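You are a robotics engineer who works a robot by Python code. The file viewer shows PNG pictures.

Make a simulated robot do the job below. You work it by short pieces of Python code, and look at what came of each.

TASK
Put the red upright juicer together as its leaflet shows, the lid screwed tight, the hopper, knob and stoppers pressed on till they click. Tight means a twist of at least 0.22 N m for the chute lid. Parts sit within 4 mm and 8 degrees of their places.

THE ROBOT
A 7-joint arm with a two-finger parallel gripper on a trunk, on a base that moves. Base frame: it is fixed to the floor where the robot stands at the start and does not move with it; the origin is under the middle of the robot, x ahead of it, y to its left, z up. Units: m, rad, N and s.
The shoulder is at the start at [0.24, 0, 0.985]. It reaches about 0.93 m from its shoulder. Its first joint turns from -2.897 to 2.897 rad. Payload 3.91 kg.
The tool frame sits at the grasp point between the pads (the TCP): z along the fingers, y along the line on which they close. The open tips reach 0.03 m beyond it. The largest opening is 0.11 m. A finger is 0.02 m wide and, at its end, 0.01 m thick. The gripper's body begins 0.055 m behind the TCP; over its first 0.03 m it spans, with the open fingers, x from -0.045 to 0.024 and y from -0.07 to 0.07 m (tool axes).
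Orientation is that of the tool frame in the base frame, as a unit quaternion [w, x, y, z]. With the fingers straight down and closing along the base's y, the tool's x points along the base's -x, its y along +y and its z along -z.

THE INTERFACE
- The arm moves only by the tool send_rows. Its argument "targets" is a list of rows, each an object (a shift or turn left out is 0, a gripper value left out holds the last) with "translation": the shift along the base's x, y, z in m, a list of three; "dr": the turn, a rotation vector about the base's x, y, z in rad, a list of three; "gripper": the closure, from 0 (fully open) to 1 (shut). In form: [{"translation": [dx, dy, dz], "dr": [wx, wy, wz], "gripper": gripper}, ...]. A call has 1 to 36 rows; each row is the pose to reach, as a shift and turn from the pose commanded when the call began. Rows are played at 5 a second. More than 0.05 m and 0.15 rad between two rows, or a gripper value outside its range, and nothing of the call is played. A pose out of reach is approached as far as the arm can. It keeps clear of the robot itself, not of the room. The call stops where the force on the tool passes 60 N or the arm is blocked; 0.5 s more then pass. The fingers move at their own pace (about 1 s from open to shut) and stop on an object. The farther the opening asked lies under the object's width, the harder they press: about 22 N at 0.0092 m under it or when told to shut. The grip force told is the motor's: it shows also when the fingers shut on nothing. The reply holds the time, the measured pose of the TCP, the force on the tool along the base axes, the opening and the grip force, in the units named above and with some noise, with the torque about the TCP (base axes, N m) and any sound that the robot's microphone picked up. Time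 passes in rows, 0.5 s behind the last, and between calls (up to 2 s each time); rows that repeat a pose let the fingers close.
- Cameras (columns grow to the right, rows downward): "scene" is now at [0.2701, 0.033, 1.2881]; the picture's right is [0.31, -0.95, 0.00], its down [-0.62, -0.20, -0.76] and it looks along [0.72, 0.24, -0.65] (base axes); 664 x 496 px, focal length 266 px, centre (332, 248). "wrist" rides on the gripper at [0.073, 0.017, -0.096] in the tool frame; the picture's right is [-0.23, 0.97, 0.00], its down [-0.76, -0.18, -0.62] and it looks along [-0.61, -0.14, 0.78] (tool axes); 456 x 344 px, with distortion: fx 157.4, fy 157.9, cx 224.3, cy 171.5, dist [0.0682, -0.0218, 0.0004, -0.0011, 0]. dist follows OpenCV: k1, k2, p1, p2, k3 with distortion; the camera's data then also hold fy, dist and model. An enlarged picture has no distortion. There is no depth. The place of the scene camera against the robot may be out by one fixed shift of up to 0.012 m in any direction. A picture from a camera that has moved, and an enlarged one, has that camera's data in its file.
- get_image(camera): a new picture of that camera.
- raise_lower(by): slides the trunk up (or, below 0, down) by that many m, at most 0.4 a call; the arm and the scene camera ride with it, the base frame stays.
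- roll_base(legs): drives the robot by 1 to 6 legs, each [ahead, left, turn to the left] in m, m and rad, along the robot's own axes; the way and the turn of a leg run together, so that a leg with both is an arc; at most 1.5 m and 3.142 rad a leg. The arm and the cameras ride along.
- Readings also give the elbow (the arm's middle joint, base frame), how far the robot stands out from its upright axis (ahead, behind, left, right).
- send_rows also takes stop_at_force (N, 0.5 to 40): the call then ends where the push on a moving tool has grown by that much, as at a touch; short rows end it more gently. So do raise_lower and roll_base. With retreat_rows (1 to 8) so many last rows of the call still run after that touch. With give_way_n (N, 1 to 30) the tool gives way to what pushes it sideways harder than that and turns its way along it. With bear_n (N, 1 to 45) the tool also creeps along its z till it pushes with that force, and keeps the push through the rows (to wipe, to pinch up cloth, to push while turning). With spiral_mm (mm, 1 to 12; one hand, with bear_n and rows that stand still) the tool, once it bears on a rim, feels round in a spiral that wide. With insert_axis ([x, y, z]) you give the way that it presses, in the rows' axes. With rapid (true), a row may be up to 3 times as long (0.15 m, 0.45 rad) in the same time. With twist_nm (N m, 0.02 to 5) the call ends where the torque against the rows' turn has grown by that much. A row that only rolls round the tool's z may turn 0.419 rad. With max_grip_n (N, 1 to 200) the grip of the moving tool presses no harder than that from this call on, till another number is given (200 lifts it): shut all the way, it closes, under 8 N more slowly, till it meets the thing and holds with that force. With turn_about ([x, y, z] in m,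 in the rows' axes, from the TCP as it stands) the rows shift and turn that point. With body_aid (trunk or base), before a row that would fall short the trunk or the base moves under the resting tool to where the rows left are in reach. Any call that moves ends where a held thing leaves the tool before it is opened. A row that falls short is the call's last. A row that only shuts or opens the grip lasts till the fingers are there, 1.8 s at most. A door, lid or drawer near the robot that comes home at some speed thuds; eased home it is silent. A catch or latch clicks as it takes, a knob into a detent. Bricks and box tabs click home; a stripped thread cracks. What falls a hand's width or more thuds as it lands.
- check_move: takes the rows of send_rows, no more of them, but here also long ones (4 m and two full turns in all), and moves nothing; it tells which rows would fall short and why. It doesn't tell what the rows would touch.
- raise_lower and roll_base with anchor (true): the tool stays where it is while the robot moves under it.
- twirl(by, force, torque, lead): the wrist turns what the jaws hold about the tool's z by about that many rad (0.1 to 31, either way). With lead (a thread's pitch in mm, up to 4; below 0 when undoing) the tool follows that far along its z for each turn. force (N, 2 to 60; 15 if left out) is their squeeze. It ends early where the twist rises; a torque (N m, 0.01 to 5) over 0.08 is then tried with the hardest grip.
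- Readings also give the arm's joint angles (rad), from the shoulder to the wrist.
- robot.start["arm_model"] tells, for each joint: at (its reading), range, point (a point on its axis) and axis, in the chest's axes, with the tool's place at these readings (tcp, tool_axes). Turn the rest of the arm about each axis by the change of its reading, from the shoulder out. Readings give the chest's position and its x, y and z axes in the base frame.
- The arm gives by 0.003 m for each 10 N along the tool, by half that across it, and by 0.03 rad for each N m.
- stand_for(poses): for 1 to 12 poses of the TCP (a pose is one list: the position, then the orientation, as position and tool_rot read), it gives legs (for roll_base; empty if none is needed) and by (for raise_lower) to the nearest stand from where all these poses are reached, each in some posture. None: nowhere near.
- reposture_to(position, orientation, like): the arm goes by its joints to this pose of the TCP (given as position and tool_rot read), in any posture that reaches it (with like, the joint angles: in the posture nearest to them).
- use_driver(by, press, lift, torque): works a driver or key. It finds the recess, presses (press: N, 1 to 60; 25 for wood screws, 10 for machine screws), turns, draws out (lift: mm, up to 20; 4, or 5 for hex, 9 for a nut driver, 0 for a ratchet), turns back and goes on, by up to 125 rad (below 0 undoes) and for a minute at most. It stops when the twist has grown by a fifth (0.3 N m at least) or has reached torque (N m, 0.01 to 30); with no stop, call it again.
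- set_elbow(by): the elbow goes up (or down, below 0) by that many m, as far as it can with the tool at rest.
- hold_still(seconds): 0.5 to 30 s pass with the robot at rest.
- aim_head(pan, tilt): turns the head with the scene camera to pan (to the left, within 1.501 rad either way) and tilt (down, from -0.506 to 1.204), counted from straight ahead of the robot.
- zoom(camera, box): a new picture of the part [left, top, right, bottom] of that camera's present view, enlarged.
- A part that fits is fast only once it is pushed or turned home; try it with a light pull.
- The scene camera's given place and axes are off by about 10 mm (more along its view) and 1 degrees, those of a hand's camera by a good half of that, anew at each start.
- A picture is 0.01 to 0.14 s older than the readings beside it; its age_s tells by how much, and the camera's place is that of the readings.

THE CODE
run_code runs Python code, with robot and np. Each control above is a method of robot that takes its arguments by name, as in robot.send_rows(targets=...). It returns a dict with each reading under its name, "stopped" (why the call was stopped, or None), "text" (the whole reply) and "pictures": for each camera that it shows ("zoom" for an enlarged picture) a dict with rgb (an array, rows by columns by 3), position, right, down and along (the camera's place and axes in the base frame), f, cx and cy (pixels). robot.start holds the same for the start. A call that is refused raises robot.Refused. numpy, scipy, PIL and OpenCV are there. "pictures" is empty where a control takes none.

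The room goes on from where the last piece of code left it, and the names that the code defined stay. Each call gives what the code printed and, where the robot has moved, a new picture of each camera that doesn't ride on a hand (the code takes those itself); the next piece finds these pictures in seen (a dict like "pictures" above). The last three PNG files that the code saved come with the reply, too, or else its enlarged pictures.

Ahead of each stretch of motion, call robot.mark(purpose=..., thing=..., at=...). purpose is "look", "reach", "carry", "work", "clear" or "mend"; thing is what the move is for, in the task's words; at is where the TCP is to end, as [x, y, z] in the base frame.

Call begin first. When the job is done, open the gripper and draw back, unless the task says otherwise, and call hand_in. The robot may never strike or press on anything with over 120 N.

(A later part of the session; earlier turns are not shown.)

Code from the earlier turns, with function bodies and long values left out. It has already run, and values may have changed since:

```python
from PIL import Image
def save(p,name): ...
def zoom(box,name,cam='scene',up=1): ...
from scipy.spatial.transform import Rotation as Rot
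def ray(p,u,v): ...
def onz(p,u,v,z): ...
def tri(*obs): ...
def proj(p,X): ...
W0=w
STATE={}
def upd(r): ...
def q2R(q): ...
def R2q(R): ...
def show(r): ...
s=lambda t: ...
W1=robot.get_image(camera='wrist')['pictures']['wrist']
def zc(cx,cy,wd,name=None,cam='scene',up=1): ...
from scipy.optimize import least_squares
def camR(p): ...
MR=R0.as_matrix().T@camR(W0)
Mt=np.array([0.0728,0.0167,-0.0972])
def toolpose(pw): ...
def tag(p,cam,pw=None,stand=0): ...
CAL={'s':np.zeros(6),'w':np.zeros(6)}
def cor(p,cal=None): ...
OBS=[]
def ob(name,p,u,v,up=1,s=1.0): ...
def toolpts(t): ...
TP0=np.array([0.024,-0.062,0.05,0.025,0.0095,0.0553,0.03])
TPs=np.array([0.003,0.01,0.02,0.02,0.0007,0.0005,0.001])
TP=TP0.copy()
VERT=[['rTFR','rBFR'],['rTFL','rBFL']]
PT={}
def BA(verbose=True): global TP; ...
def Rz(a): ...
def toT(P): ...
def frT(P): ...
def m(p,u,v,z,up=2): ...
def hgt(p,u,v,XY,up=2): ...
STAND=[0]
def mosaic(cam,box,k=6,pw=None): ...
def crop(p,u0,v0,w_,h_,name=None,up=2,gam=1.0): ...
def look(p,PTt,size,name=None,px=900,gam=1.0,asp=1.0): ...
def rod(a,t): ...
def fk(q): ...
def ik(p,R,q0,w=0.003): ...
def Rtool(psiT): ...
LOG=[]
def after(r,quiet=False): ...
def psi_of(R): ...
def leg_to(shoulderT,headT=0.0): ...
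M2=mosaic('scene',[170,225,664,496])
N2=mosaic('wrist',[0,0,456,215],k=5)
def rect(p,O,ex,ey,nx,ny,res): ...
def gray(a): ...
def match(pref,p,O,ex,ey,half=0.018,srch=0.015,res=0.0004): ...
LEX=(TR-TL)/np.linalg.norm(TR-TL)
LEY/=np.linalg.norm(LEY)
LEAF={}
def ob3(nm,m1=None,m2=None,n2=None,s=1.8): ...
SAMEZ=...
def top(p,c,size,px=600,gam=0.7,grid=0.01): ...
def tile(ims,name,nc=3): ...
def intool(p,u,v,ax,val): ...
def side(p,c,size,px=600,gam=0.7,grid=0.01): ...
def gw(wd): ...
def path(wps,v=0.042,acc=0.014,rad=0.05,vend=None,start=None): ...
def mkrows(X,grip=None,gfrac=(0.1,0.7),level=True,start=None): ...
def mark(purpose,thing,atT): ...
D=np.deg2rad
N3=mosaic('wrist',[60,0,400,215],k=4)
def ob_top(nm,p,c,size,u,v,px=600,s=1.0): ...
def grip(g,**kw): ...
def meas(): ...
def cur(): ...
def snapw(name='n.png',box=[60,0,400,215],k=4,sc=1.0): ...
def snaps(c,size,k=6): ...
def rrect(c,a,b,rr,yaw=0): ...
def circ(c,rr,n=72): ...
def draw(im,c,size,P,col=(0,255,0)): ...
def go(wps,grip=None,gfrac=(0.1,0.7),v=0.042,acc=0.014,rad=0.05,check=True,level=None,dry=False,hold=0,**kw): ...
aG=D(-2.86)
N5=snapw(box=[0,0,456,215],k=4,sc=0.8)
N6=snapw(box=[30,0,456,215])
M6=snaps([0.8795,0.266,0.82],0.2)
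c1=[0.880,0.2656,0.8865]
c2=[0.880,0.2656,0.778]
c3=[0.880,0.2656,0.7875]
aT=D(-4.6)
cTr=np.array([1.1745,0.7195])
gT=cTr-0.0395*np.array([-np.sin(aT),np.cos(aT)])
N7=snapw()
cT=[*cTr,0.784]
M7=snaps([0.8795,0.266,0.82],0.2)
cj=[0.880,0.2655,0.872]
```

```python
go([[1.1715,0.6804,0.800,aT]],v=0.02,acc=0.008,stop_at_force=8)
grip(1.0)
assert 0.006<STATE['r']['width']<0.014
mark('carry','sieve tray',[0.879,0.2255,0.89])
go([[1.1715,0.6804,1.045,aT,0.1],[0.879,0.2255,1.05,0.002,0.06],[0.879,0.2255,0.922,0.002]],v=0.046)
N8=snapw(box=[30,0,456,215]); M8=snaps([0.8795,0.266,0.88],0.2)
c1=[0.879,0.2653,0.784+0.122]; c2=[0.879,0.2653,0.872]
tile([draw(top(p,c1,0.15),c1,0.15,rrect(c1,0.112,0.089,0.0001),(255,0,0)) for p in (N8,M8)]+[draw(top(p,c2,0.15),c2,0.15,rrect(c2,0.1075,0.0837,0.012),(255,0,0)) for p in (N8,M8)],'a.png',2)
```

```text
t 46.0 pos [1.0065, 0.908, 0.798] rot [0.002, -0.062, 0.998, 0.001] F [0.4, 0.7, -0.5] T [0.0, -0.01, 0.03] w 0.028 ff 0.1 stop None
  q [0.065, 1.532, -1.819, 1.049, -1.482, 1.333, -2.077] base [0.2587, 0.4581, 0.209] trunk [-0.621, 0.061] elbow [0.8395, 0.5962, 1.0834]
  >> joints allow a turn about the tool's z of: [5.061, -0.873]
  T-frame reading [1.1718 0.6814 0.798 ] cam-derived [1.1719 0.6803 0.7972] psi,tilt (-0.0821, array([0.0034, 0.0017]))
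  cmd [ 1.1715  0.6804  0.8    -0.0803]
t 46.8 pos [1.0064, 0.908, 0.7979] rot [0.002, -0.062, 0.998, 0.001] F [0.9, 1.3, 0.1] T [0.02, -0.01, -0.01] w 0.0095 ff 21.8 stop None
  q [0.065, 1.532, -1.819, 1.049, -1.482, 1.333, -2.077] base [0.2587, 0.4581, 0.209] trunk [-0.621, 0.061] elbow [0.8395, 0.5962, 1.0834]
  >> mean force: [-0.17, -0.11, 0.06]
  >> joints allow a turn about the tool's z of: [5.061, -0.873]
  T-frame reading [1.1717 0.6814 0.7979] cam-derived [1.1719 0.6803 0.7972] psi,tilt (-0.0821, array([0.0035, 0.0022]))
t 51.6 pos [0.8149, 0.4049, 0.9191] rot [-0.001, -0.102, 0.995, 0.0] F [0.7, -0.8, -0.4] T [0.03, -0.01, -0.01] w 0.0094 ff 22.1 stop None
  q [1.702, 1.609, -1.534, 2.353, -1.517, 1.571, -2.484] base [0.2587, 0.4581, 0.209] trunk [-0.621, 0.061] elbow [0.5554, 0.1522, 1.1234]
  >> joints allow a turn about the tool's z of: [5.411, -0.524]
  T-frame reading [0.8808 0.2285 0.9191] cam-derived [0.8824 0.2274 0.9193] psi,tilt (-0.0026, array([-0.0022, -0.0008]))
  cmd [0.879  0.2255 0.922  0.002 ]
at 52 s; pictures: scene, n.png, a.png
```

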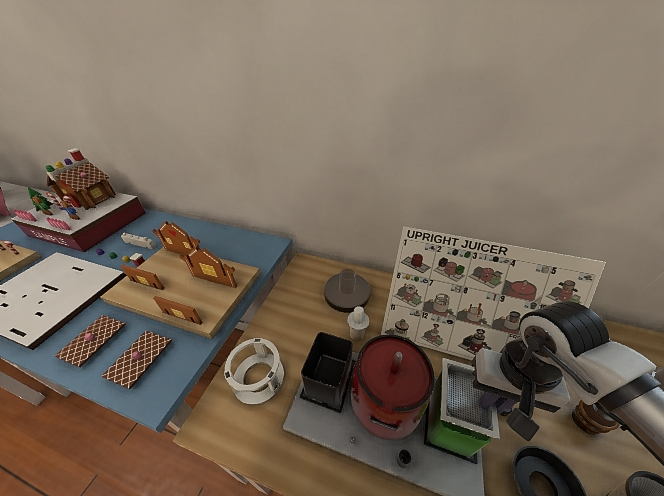

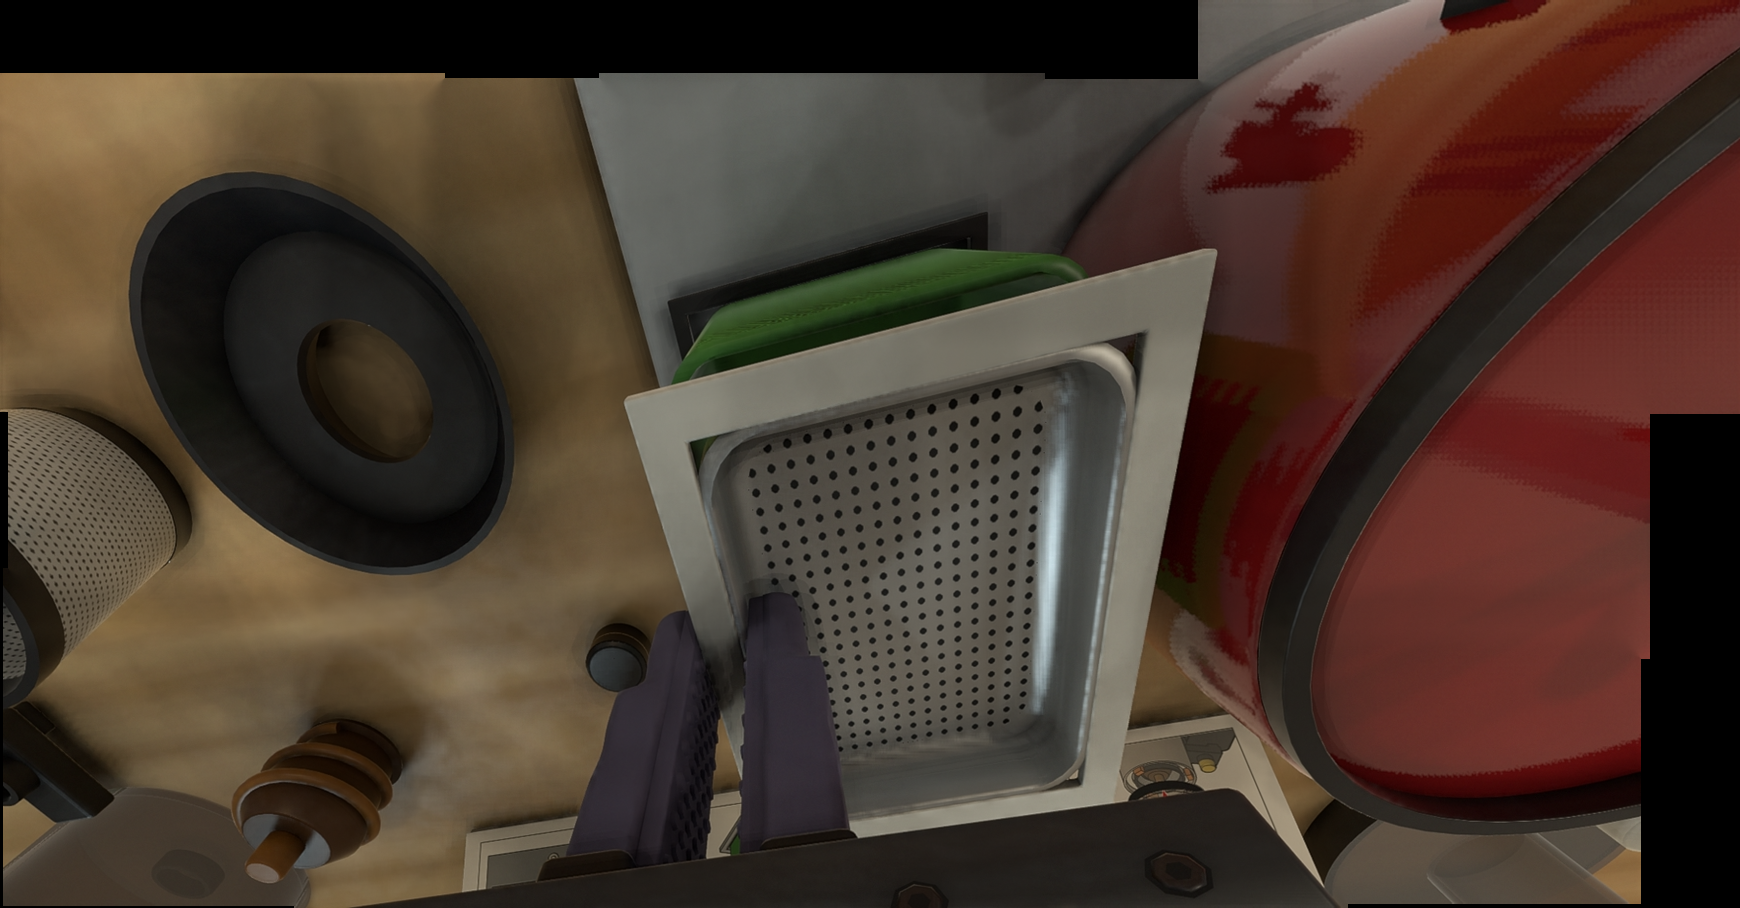

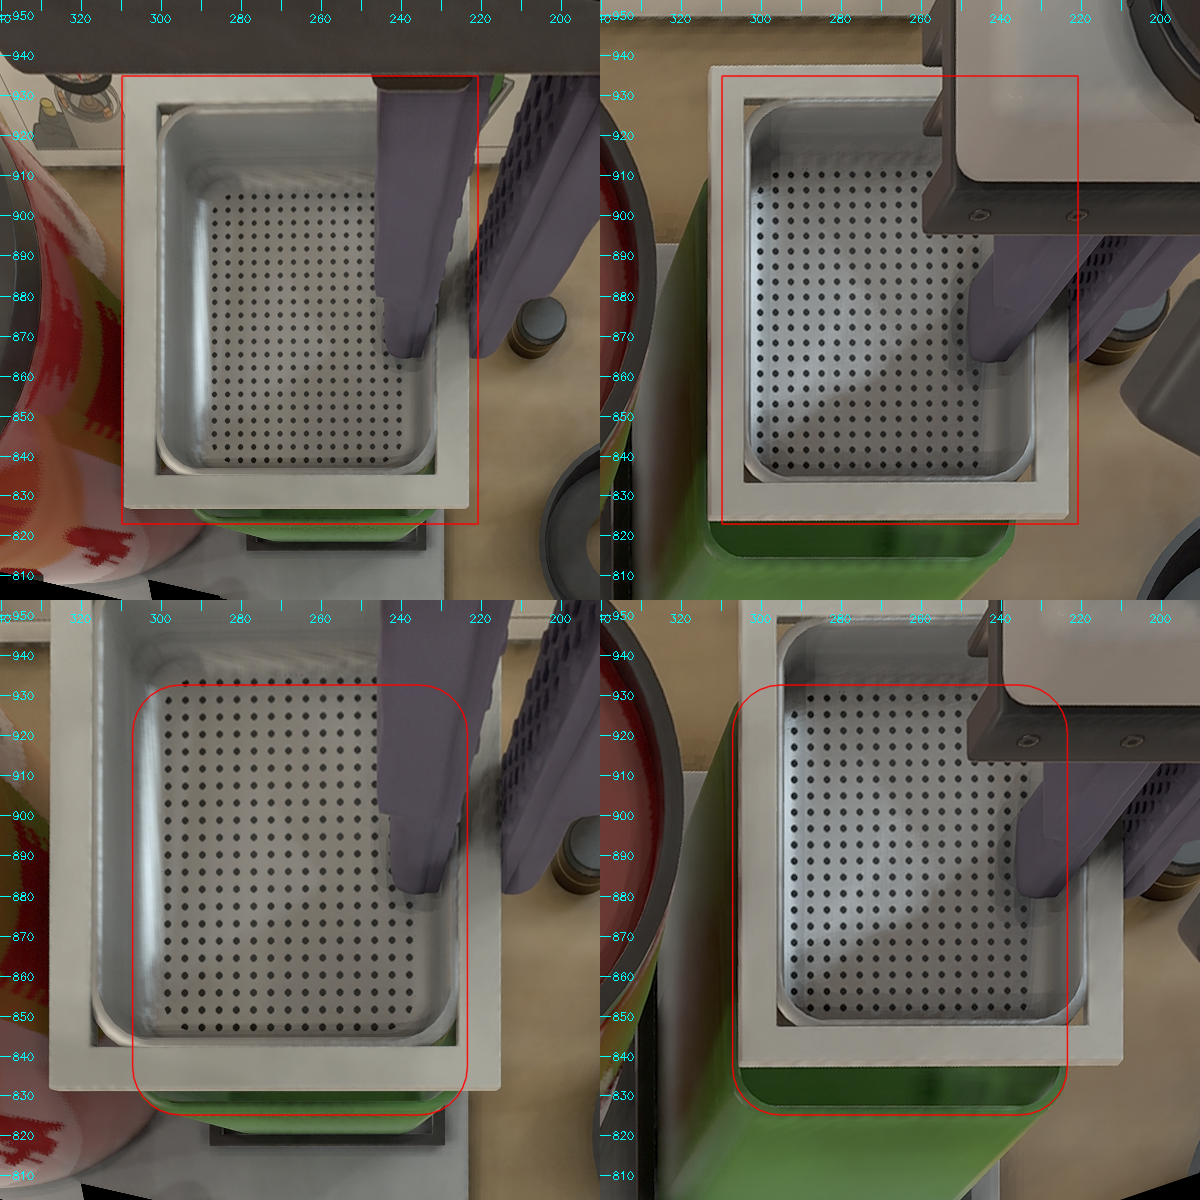

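```python
pw=robot.get_image(camera='wrist')['pictures']['wrist']; print(toT(toolpose(pw)[0]),toT(STATE['p']),pw['age_s'])
pw=robot.get_image(camera='wrist')['pictures']['wrist']; print(toT(toolpose(pw)[0]))
print(toT(toolpose(N8)[0]))
for r_,pw in LOG:
    Rr=q2R(r_['tool_rot']).as_matrix(); Rc=camR(pw)@MR.T
    qf=fk(r_['joint angles']); Cx=np.array(r_['chest axes']).T
    print(Rc.T@(np.array(pw['position'])-r_['position'])*1000, Rc.T@(np.array(pw['position'])-(Cx@qf[0]+r_['chest position']))*1000, Rot.from_matrix(Rc.T@Rr).as_rotvec()*1000)
```

```text
[0.8824 0.2274 0.9193] [0.8824 0.2274 0.9193] 0.082
[0.8824 0.2274 0.9193]
[0.8824 0.2274 0.9193]
[ 72.2247  15.8054 -95.5215] [ 72.5178  16.9651 -95.5251] [-0.1344 -1.1172 -3.1321]
[ 73.2425  17.611  -96.8176] [ 73.8905  17.41   -97.4042] [ 2.8436 -0.7109 -0.3628]
[ 72.9199  16.4734 -96.3662] [ 72.6716  16.3989 -97.0724] [ 0.2296 -0.5141 -0.9284]
[ 73.1833  17.425  -97.0074] [ 73.275   16.5013 -96.9653] [-2.4653 -3.0748 -1.0605]
[ 73.2075  17.4357 -96.9872] [ 73.2028  16.4084 -96.9451] [-2.3317 -0.4758 -1.162 ]
[ 73.3868  16.9315 -97.2473] [ 73.2201  17.6172 -97.22  ] [ 1.2631 -1.7928  0.0631]
[ 72.8267  17.4274 -95.9145] [ 72.6615  16.2702 -95.6912] [ 2.2862  0.0772 -0.6268]
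[ 72.9013  17.4425 -95.9334] [ 72.934   16.1494 -95.7493] [ 2.2321  0.3212 -0.6261]
[ 72.5373  17.1974 -96.3654] [ 73.6705  16.4523 -97.5665] [-1.1995  0.4548  2.2997]
[ 72.1569  17.3839 -95.75  ] [ 73.6491  16.3548 -97.0984] [-0.2102 -0.9224  0.5666]
[ 72.1411  17.4337 -95.6589] [ 73.4513  16.273  -97.0074] [-0.4227 -0.8526  1.6864]
[ 71.9343  18.1911 -96.6619] [ 72.5511  18.5972 -97.4591] [ 0.7085 -1.8067 -0.8869]
[ 72.3618  16.3429 -97.9632] [ 72.6567  17.1722 -98.9294] [-0.2772 -1.4843  1.8901]
[ 72.3771  16.3233 -97.9551] [ 72.672   17.152  -98.8215] [-0.4882 -1.6427  1.905 ]
[ 72.5758  16.377  -96.9063] [ 73.1321  17.7121 -97.2647] [-0.023  -2.266  -0.2684]
[ 72.6352  15.6178 -96.4032] [ 73.2623  17.1558 -96.9479] [ 0.1945 -0.9136  1.1318]
[ 72.5424  15.56   -96.4989] [ 73.269   17.1104 -96.9431] [ 0.7745 -0.8485  1.0992]
[ 71.2109  15.5787 -97.3584] [ 72.0797  17.6108 -96.9496] [-1.0049 -0.178   0.3514]
at 52 s; pictures: none, as the robot has not moved
```

```python
go([[0.879,0.2255,0.882,0.002]],v=0.004,acc=0.002,stop_at_force=3)
N9=snapw(box=[30,0,456,215]); M9=snaps([0.8795,0.266,0.88],0.2)
c1=[0.879,0.2653,0.875]
tile([draw(top(p,c1,0.15),c1,0.15,rrect(c1,0.112,0.089,0.0001),(255,0,0)) for p in (N9,M9)]+[look(M9,[0.85,0.266,0.86],0.15,px=600,gam=0.7)['rgb']],'a.png',3)
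```

```text
t 53.1 pos [0.8154, 0.4016, 0.911] rot [-0.001, -0.102, 0.995, 0.0] F [0.2, 0.0, -0.7] T [-0.04, 0.01, 0.03] w 0.0094 ff 22.0 stop stopped in row 5: the force on the tool changed by as much as was asked; the commanded pose now lies on the row's line, as far along as the tool got
  q [1.707, 1.602, -1.559, 2.354, -1.539, 1.56, -2.487] base [0.2587, 0.4581, 0.209] trunk [-0.623, 0.059] elbow [0.5534, 0.1508, 1.1178]
  >> joints allow a turn about the tool's z of: [5.411, -0.524]
  >> stopped in row 5: the force on the tool changed by as much as was asked; the commanded pose now lies on the row's line, as far along as the tool got
  T-frame reading [0.8806 0.2252 0.911 ] cam-derived [0.8817 0.2251 0.9103] psi,tilt (-0.0033, array([-0.0025, -0.0008]))
  cmd [0.879  0.2255 0.9107 0.002 ]
at 53 s; pictures: scene, n.png, a.png
```

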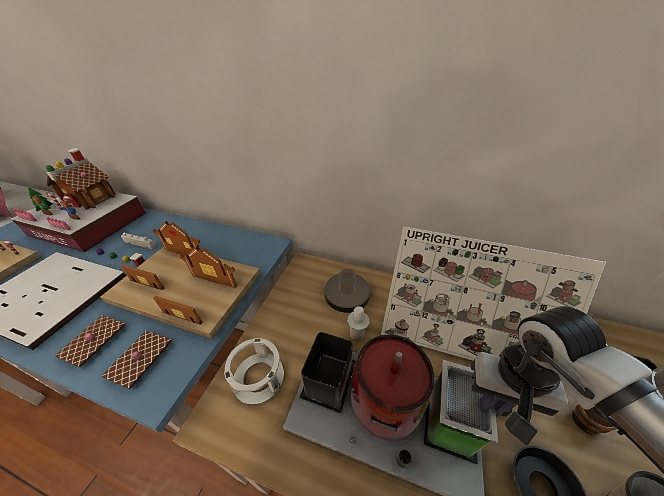

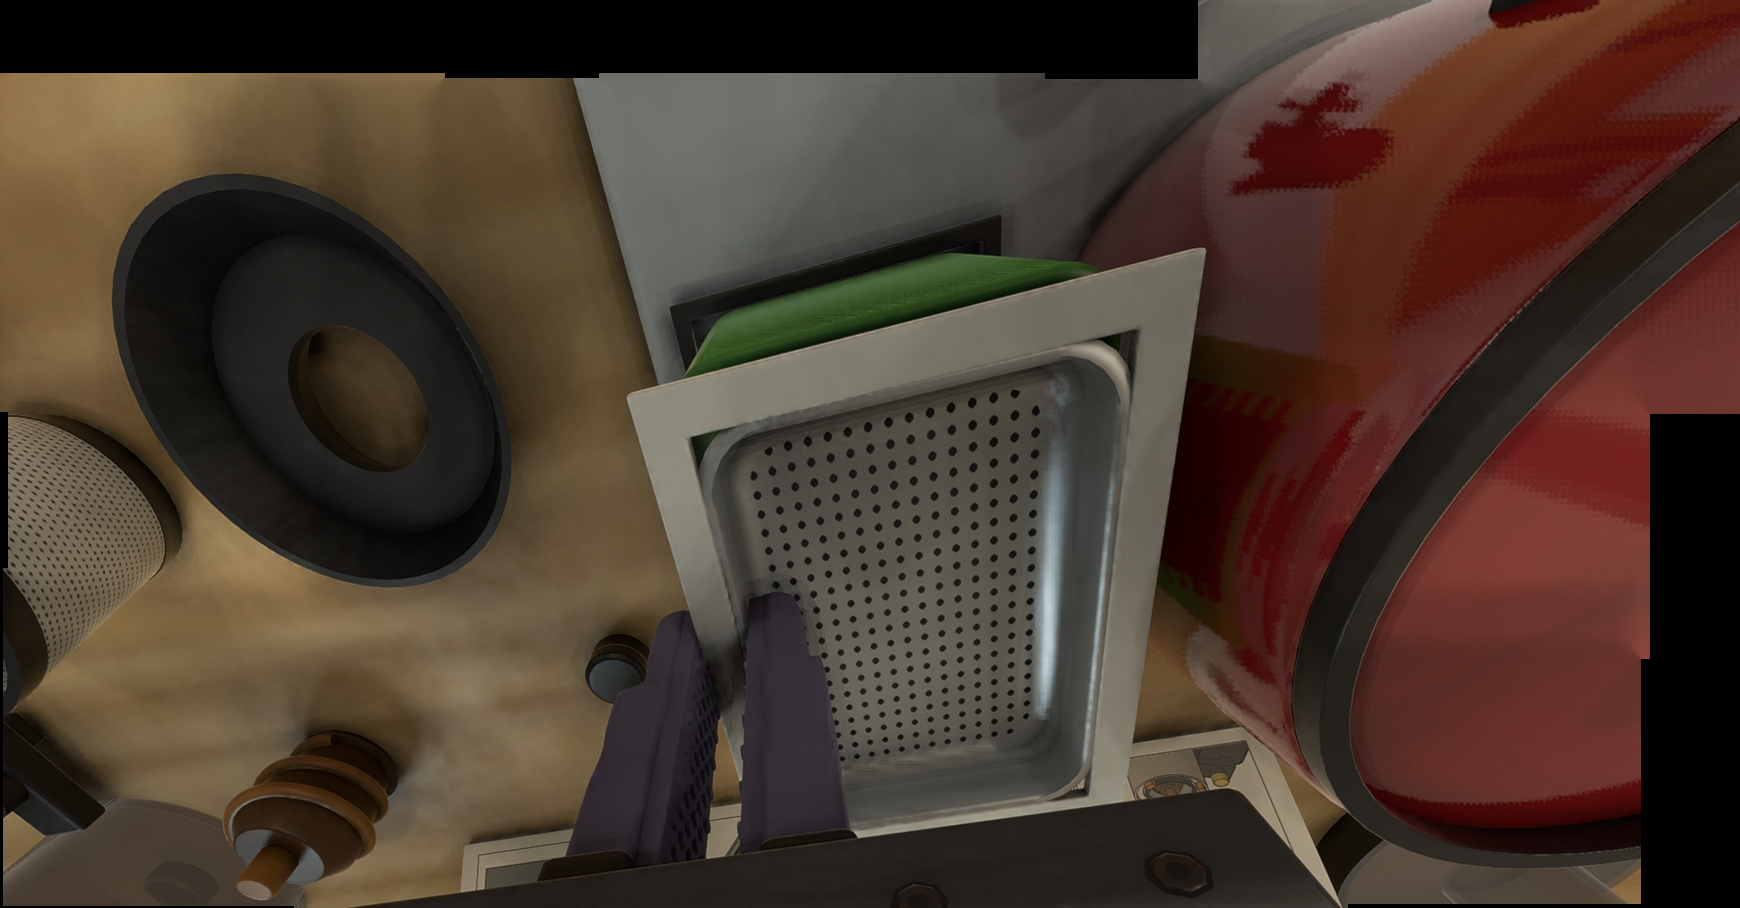

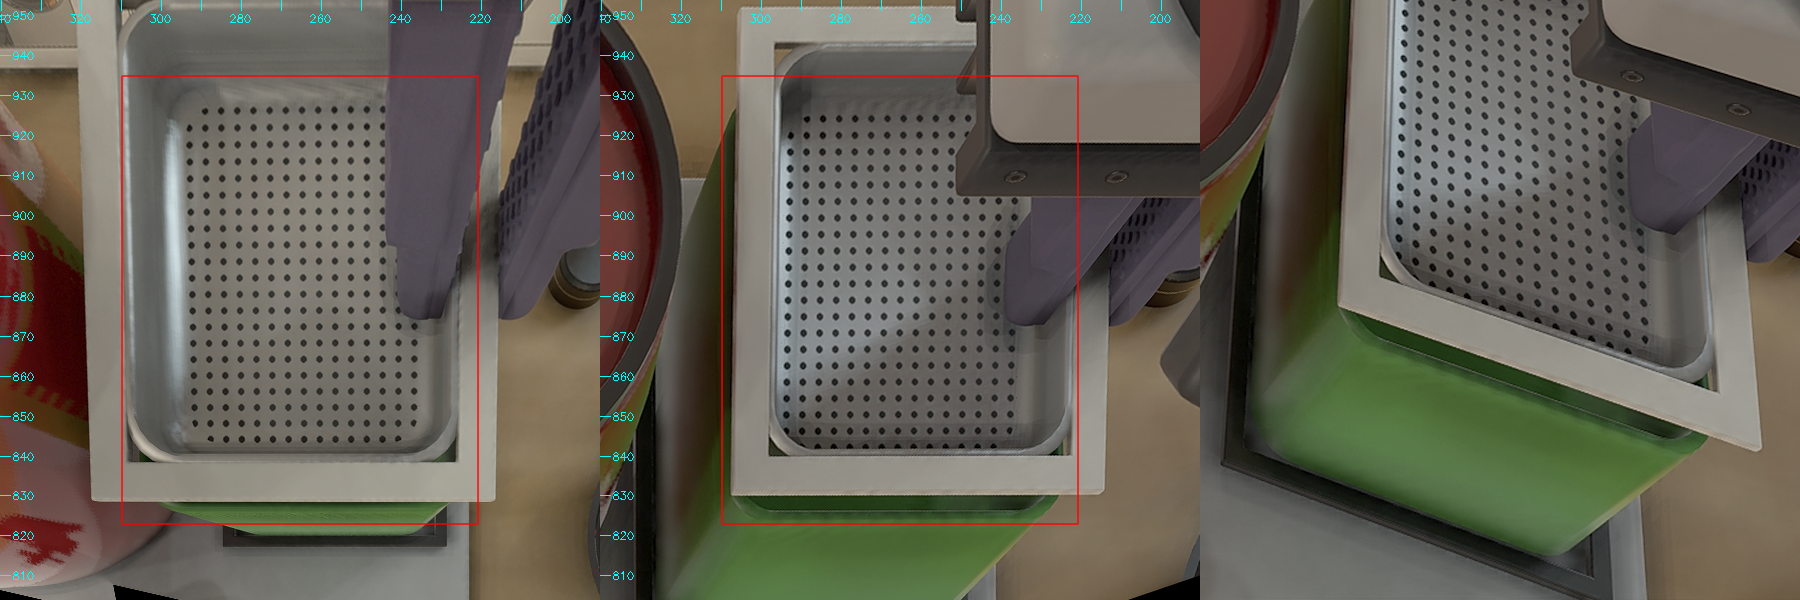

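```python
def tp_uv(p,c,size,u,v,px=600):
    res=size/px; X=frT([c[0]-((v%px)-px/2)*res,c[1]-((u%px)-px/2)*res,c[2]]); return proj(cor(p),X)[0]
def tri_top(c,size,*o):
    X,e=tri(*[(cor(p),*tp_uv(p,c,size,u,v)) for p,u,v in o]); return toT(X),round(max(e)*2000,1)
for nm,a,b in [('FL',(92,500),(732,493)),('FR',(495,500),(1104,491)),('iFL',(128,461),(768,456)),('iFR',(459,461),(1071,455))]:
    print(nm,tri_top(c1,0.15,(N9,*a),(M9,*b)))
X,e=tri((cor(N9),1088,795),(cor(M9),*tp_uv(M9,c1,0.15,775,43))); print('iBL',toT(X),e)
c2=[0.879,0.2653,0.872]
tile([draw(top(p,c2,0.15),c2,0.15,rrect(c2,0.1075,0.0837,0.012),(255,0,0)) for p in (M7,M9,N8)],'a.png',3)
```

```text
FL (array([0.8267, 0.3103, 0.8875]), 1.5)
FR (array([0.8275, 0.2186, 0.8851]), 0.6)
iFL (array([0.8353, 0.3017, 0.8886]), 1.4)
iFR (array([0.8362, 0.227 , 0.886 ]), 0.9)
iBL [0.9315 0.3013 0.8957] [0.0004984450017677505, 0.000498445001767805]
at 53 s; pictures: a.png
```

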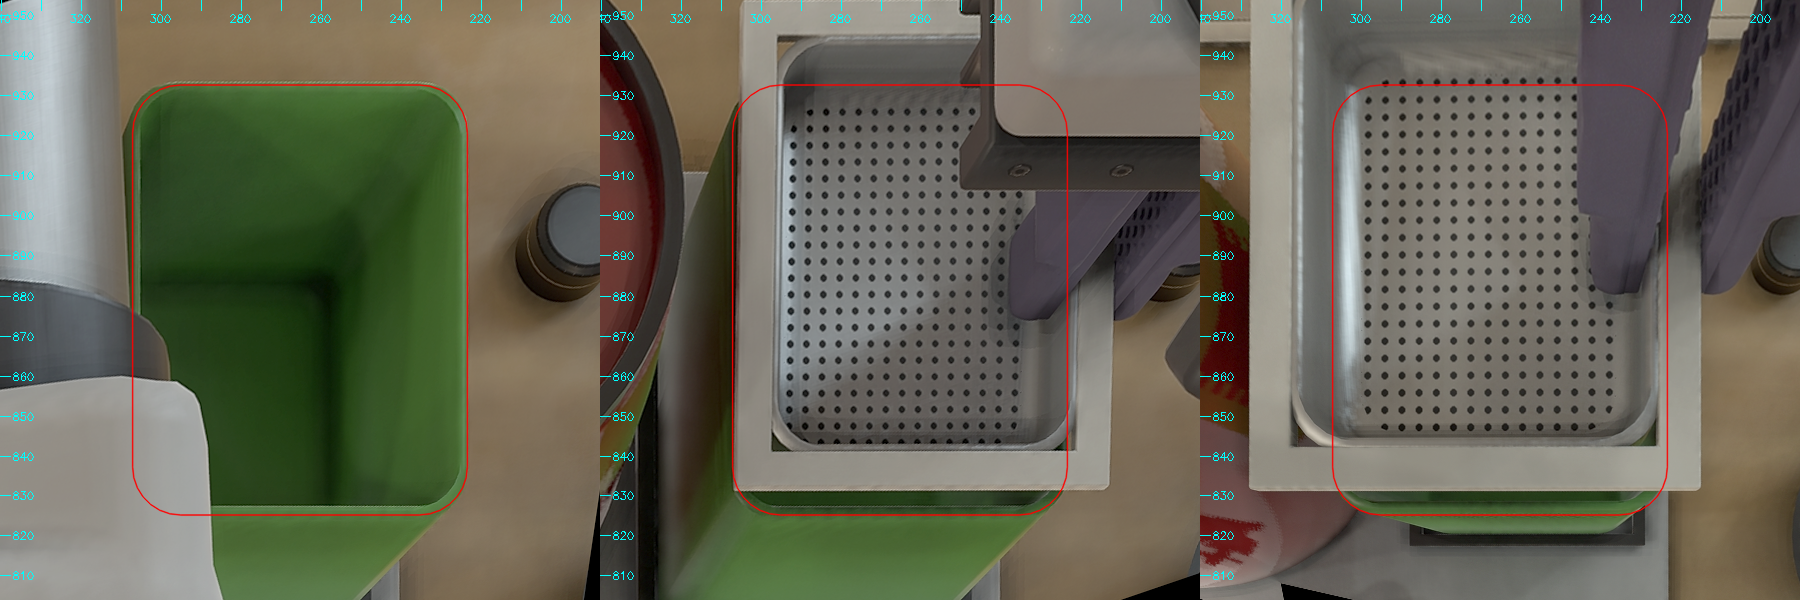

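```python
go([[0.8745,0.2258,0.9115,0.004,0.001],[0.8748,0.2258,0.882,0.004]],v=0.003,acc=0.002,stop_at_force=4)
N9=snapw(box=[30,0,456,215],name=None); M9=snaps([0.8795,0.266,0.88],0.2)
c1=[0.879,0.2653,0.875]
tile([draw(top(p,c1,0.15),c1,0.15,rrect(c1,0.112,0.089,0.0001),(255,0,0)) for p in (N9,M9)]+[look(M9,[0.85,0.266,0.86],0.15,px=600,gam=0.7)['rgb']],'a.png',3)
```

```text
t 56.0 pos [0.8105, 0.4013, 0.8933] rot [-0.003, -0.105, 0.994, 0.003] F [-0.3, -0.5, 0.7] T [0.1, -0.03, 0.04] w 0.0095 ff 21.8 stop stopped in row 12: the force on the tool changed by as much as was asked; the commanded pose now lies on the row's line, as far along as the tool got
  q [1.719, 1.581, -1.609, 2.365, -1.583, 1.536, -2.499] base [0.2587, 0.4581, 0.209] trunk [-0.623, 0.059] elbow [0.5481, 0.1516, 1.1107]
  >> joints allow a turn about the tool's z of: [5.411, -0.349]
  >> stopped in row 12: the force on the tool changed by as much as was asked; the commanded pose now lies on the row's line, as far along as the tool got
  T-frame reading [0.8757 0.2259 0.8933] cam-derived [0.8765 0.2247 0.8915] psi,tilt (0.0043, array([-0.0053,  0.005 ]))
  cmd [0.8747 0.2258 0.8924 0.004 ]
at 56 s; pictures: scene, a.png
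```

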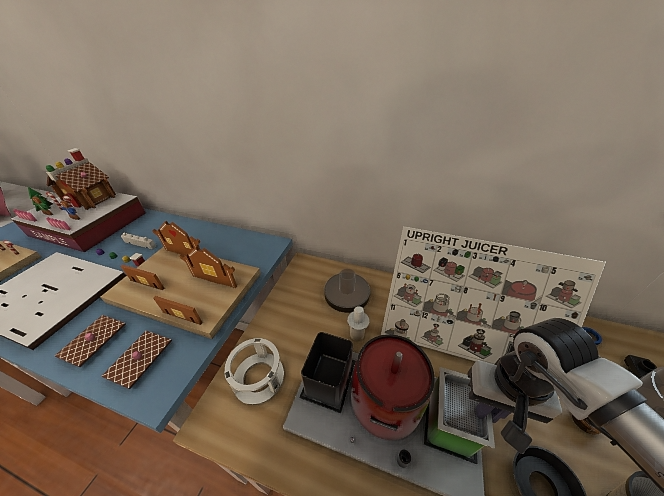

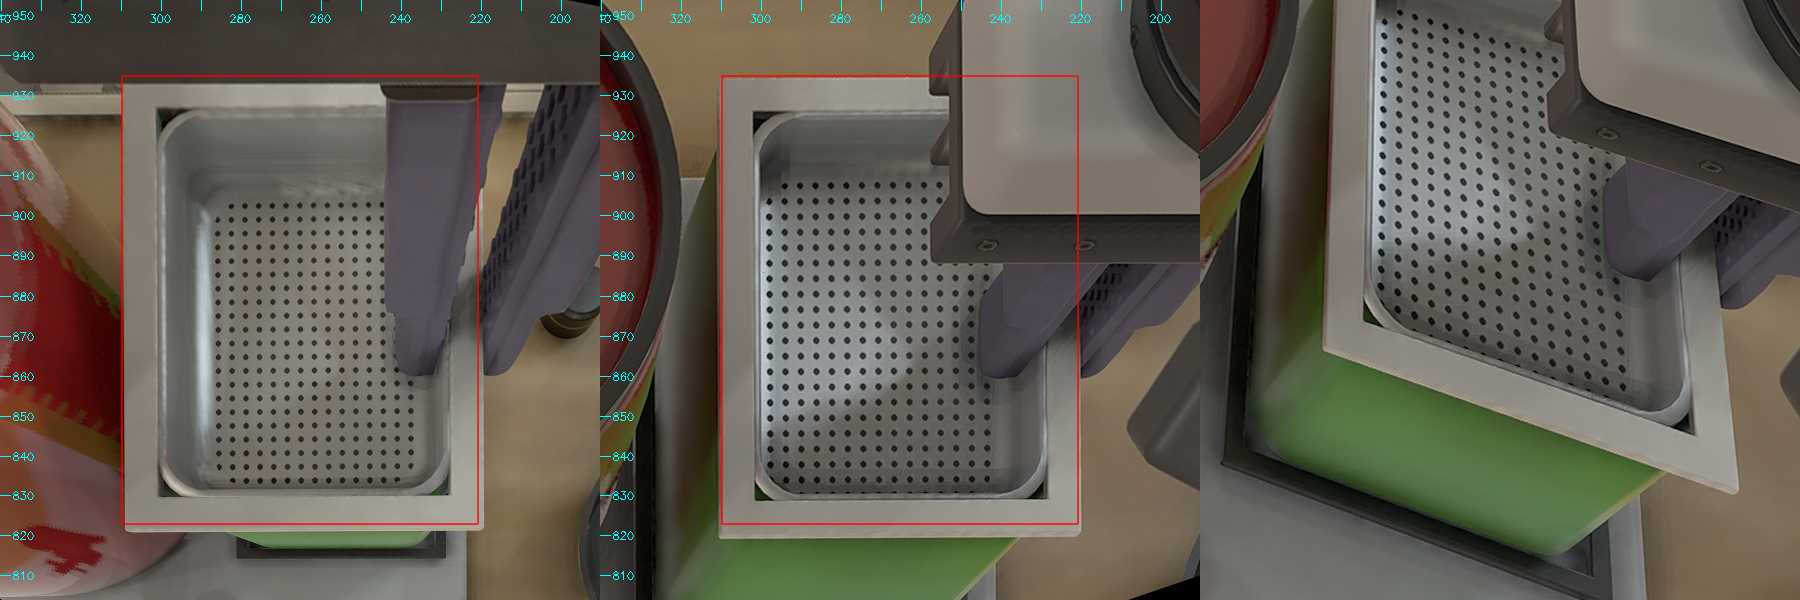

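```python
mark('clear','sieve tray',[0.875,0.2258,1.02])
grip(gw(0.028))
go([[0.8747,0.2258,1.02,0.004]],v=0.04)
leg=leg_to((0.565,0.09),0.0); print(leg)
mark('reach','brush',[0.729,-0.256,0.86])
STAND[0]=2
r=after(robot.roll_base(legs=[leg])); STATE['cmd']=None
print(toT(r['chest position']))
M10=mosaic('scene',[120,225,664,496]); N10=snapw(box=[0,0,456,215],k=4,sc=0.8)
Image.fromarray(M10['rgb']).resize((M10['rgb'].shape[1]*6//10,M10['rgb'].shape[0]*6//10),Image.LANCZOS).save('m.png')
```

```text
t 56.7 pos [0.8103, 0.4016, 0.8933] rot [0.0, -0.105, 0.994, 0.0] F [-0.4, -0.1, 0.1] T [0.01, 0.02, 0.03] w 0.0285 ff 0.1 stop None
  q [1.717, 1.583, -1.611, 2.37, -1.59, 1.536, -2.492] base [0.2587, 0.4581, 0.209] trunk [-0.623, 0.059] elbow [0.5521, 0.1508, 1.1109]
  >> mean force: [0.34, 0.07, 0.3]
  >> joints allow a turn about the tool's z of: [5.411, -0.349]
  T-frame reading [0.8756 0.2262 0.8933] cam-derived [0.8752 0.2258 0.8927] psi,tilt (0.0035, array([-0.0016, -0.0004]))
t 58.4 pos [0.8086, 0.402, 1.0176] rot [0.0, -0.105, 0.994, 0.0] F [-0.2, 0.1, 0.0] T [0.0, -0.03, 0.01] w 0.0285 ff 0.0 stop None
  q [1.716, 1.728, -1.278, 2.313, -1.257, 1.679, -2.508] base [0.2587, 0.4581, 0.209] trunk [-0.623, 0.059] elbow [0.5473, 0.1598, 1.1733]
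  >> joints allow a turn about the tool's z of: [1.571, -0.524]
  T-frame reading [0.874  0.227  1.0176] cam-derived [0.8752 0.2259 1.0183] psi,tilt (0.0054, array([-0.0022, -0.0026]))
  cmd [0.8747 0.2258 1.02   0.004 ]
[-0.023706003028197996, -0.3050269277146139, -0.0016999999999999793]
t 61.5 pos [0.8479, 0.1079, 1.0173] rot [0.0, -0.106, 0.994, 0.0] F [-1.1, -0.1, -0.2] T [0.0, 0.02, 0.0] w 0.0285 ff 0.1 stop None
  q [1.717, 1.726, -1.276, 2.313, -1.257, 1.679, -2.508] base [0.2963, 0.166, 0.209] trunk [-0.623, 0.059] elbow [0.5846, -0.1386, 1.1756]
  T-frame reading [ 0.852  -0.0689  1.0173] cam-derived [ 0.8514 -0.0691  1.0181] psi,tilt (0.0063, array([-0.0013, -0.0025]))
[0.4633 0.0992 1.1088]
at 62 s; pictures: scene, n.png, m.png
```

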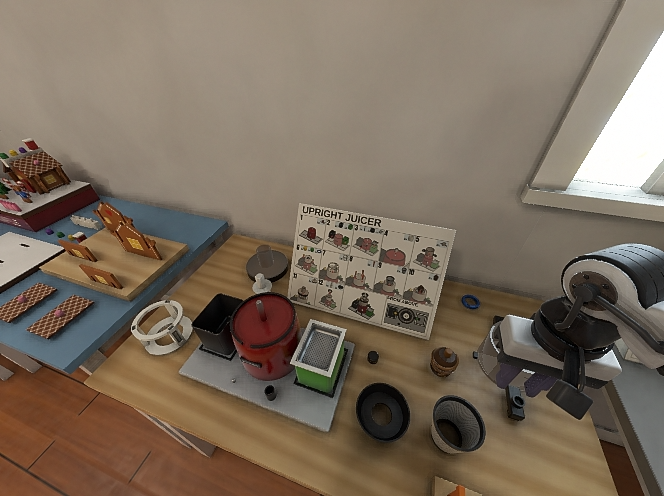

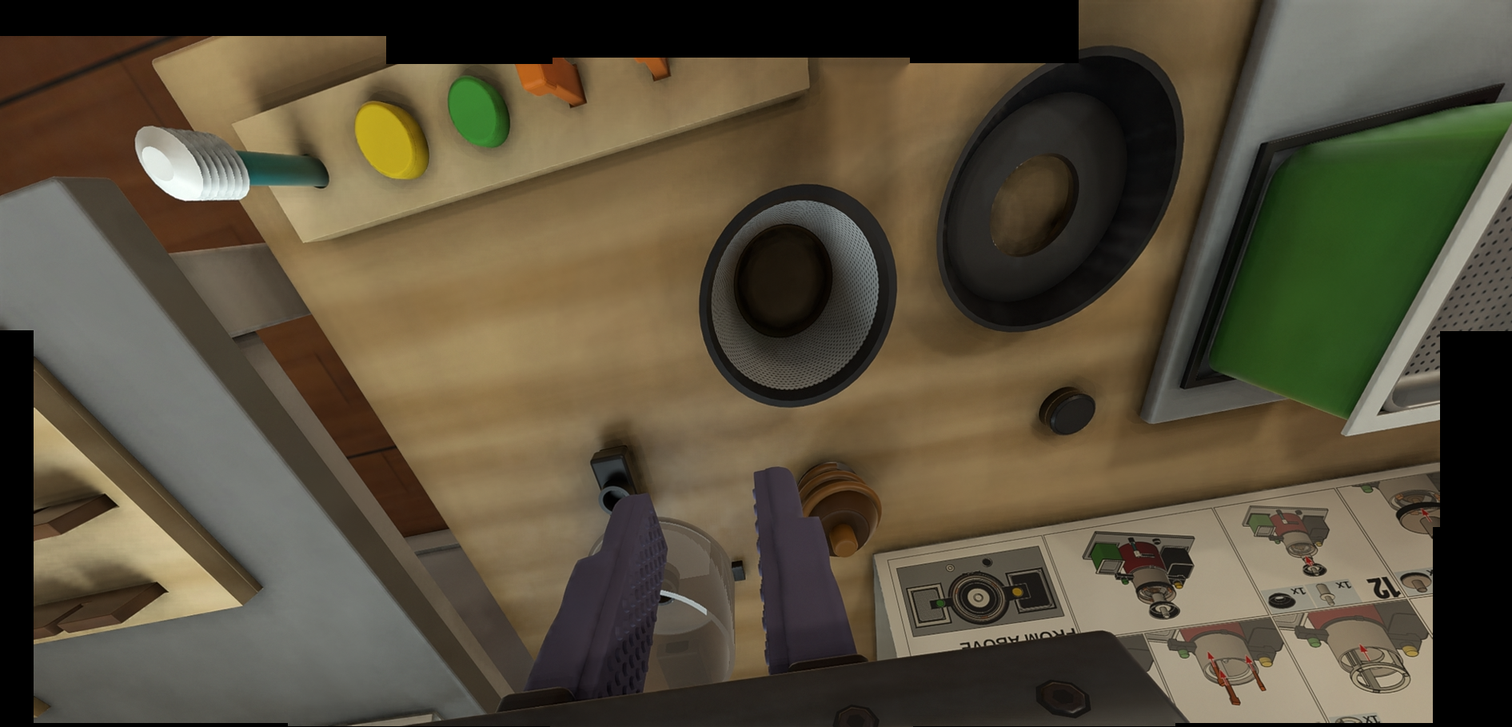

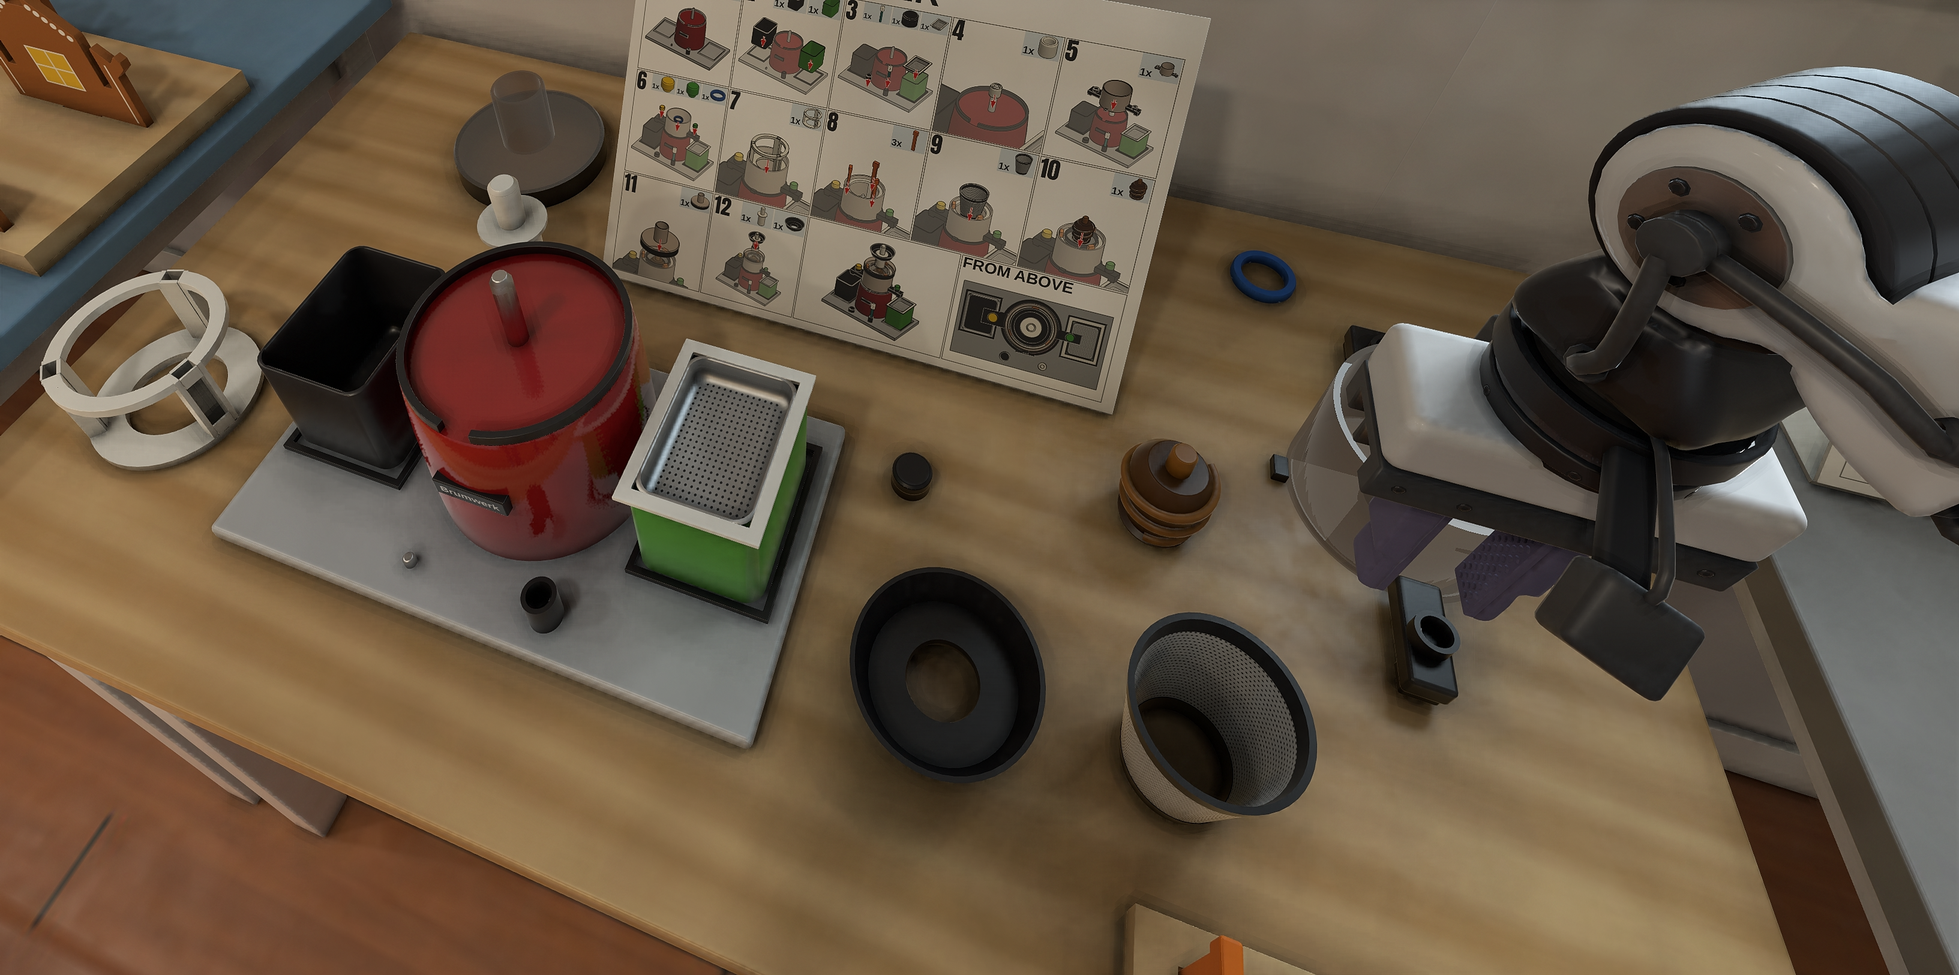

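```python
from scipy.sparse import lil_matrix
VP={}
def vkey(p): return (p['cam'],)+tuple(np.round(p['position'],4))+tuple(np.round(p['along'],4))
def BA(verbose=False,sv=(0.0012,0.0005)):
    global TP
    names=sorted({o[0] for o in OBS if not o[0].startswith('T:')}); ni={n:i for i,n in enumerate(names)}
    tn=list(toolpts(TP0).keys())
    X0=[]
    for n in names:
        if n in PT: X0.append(PT[n])
        else:
            oo=[(cor(o[1]),o[2],o[3]) for o in OBS if o[0]==n]; P=np.array([q[0]['position'] for q in oo])
            X0.append(tri(*oo)[0] if np.ptp(P,axis=0).max()>0.02 else onz(*oo[0],0.77))
    X0=np.array(X0)
    keys=sorted({vkey(o[1]) for o in OBS}|{vkey(o[1]['G']) for o in OBS if o[0].startswith('T:')}); ki={k:i for i,k in enumerate(keys)}
    Rg=np.array([camR(o[1]) for o in OBS]);Pg=np.array([o[1]['position'] for o in OBS]); isw=np.array([o[1]['cam']=='w' for o in OBS]); ist=np.array([o[0].startswith('T:') for o in OBS])
    vi=np.array([ki[vkey(o[1])] for o in OBS]); gi=np.array([ki[vkey(o[1]['G'])] if t else 0 for o,t in zip(OBS,ist)])
    RG=np.array([camR(o[1]['G']) for o in OBS]);PG=np.array([o[1]['G']['position'] for o in OBS])
    pi_=np.array([tn.index(o[0]) if t else ni[o[0]] for o,t in zip(OBS,ist)])
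    xy=[];sg=[]
    for o in OBS:
        _,d=ray(o[1],o[2],o[3]); c=camR(o[1]).T@d; xy.append(c[:2]/c[2]); sg.append(np.hypot(o[4],0.4)/o[1]['f'])
    xy=np.array(xy);sg=np.array(sg); nv=len(keys); kw=np.array([k[0]=='w' for k in keys])
    svv=np.where(kw[:,None],np.r_[[sv[0]]*3,[sv[1]]*3],np.r_[[0.0005]*3,[0.0003]*3])
    def res(x,lab=False):
        V=x[19:19+6*nv].reshape(-1,6); X=x[19+6*nv:].reshape(-1,3); tp=np.array(list(toolpts(x[12:19]).values()))
        dR=Rot.from_rotvec(V[:,:3]).as_matrix(); c=np.where(isw[:,None],x[6:12],x[:6]); cR=np.where(isw[:,None,None],Rot.from_rotvec(x[6:9]).as_matrix(),Rot.from_rotvec(x[:3]).as_matrix())
        R1=dR[vi]@Rg; P1=Pg+V[vi,3:]+np.einsum('nij,nj->ni',R1,c[:,3:]); R2=R1@cR
        Rt=dR[gi]@RG@MR.T; Wt=PG+V[gi,3:]+np.einsum('nij,nj->ni',Rt,tp[np.where(ist,pi_,0)]-Mt)
        Wp=np.where(ist[:,None],Wt,X[np.where(ist,0,pi_)])
        C=np.einsum('nji,nj->ni',R2,Wp-P1); e=C[:,:2]/C[:,2:]-xy
        if lab: return e*C[:,2:]*1000,np.linalg.norm(e,axis=1)/sg
        out=[(e/sg[:,None]).ravel(),x[:3]/0.012,x[3:6]/0.009,x[6:9]/0.007,x[9:12]/0.004,(x[12:19]-TP0)/TPs,(V/svv).ravel(),(X-X0).ravel()]
        for g in SAMEZ:
            z=np.array([X[ni[n],2] for n in g if n in ni]); out.append((z-z.mean())/0.0003)
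        for a,b in VERT: out.append((X[ni[a],:2]-X[ni[b],:2])/0.0003)
        return np.concatenate(out)
    x0=np.concatenate([CAL['s'],CAL['w'],TP,np.ravel([VP.get(k,np.zeros(6)) for k in keys]),X0.ravel()])
    s=least_squares(res,x0,loss='soft_l1',f_scale=1.5,x_scale=0.001); x=s.x
    CAL['s']=x[:6];CAL['w']=x[6:12];TP=x[12:19]; sd=np.sqrt(np.diag(np.linalg.inv(s.jac.T@s.jac)))
    for k,v in zip(keys,x[19:19+6*nv].reshape(-1,6)):
        VP[k]=v
        if verbose: print(k[:4],v*1000)
    for n,v in zip(names,x[19+6*nv:].reshape(-1,3)): PT[n]=v
    print('cost',s.cost,'n',len(s.fun)-len(x0))
    print('s',x[:6]*1000,'sd',sd[:6]*1000);print('w',x[6:12]*1000,'sd',sd[6:12]*1000);print('tp',TP*1000)
    e,z=res(x,True)
    for o,a,b in zip(OBS,e,z):
        if b>3: print('  big',o[0],o[1]['cam'],np.round(o[2:4]),a,round(b,1))
for p in (W0,W1): p['cam']='w'
OBS[:]=[o for o in OBS if not (o[0]=='peg' and o[1] is W0)]
for nm in LEAF:
    for p in (M10,N10):
        uv,c=match(M2,p,PT[nm],LEX,LEY,srch=0.006)
        if c>0.88: ob(nm,p,*uv,1,0.4); print(nm,end=' ')
for nm,q in dict(shafttop=(501,277),peg=(408,558),sock=(538,595),knobtop=(912,468),frameLFL=(285,444),frameLFR=(401,486),frameRFL=(626,567),frameRFR=(770,617),frameRBR=(824,449),slotB=(172,275),slotL=(50,371),slotR=(184,370),pushtop=(502,185),augtop=(1184,453)).items(): ob(nm,M10,*q,0.6,2)
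for nm,q in dict(brushtop=(157,160),rTFR=(233,124),rTBR=(303,242),rTBL=(809,88),knobtop=(1072,414),frameRFR=(1261,144),frameRBR=(1181,387),yeltop=(386,139)).items(): ob(nm,N10,*q,0.8,2)
ob('rTBR',N5,675,497,0.8,1.5);ob_top('yeltop',N5,[0.728,-0.185,0.7973],0.09,447,303,s=1.5)
ob('frameRFR',N6,656,312,1,1.5);ob('frameRFL',N6,1053,205,1,1.5);ob('frameRFR',N8,668,301,1,1.5);ob('frameRFL',N8,988,212,1,1.5);ob('knobtop',N8,614,667,1,2);ob('augtop',N8,263,872,1,2)
for nm,q in dict(trayFR=(559,267),trayFL=(953,162),trayBL=(923,596),trayBR=(654,641),tiFR=(600,296)).items(): ob(nm,N7,*q,1,1.5)
for nm,q in {'T:s1':(1398,488),'T:s2':(1465,507),'T:s4':(1708,573)}.items(): ob(nm,M10,*q,0.6,2)
BA(True)
for k in PT:
    if k not in LEAF: print(k,toT(PT[k]))
```

```text
L00 L01 L02 L10 L11 L11 L12 L12 L21 L21 L22 L22 L30 L31 L32 L32 L40 L41 L42 L42 Traceback (most recent call last):
  File "code40", line 63, in <module>
    BA(True)
    ~~^^^^^^
  File "code40", line 16, in BA
    keys=sorted({vkey(o[1]) for o in OBS}|{vkey(o[1]['G']) for o in OBS if o[0].startswith('T:')}); ki={k:i for i,k in enumerate(keys)}
                                           ~~~~^^^^^^^^^^^
  File "code40", line 4, in vkey
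    def vkey(p): return (p['cam'],)+tuple(np.round(p['position'],4))+tuple(np.round(p['along'],4))
                         ~^^^^^^^
KeyError: 'cam'
at 62 s; pictures: none, as the robot has not moved
```

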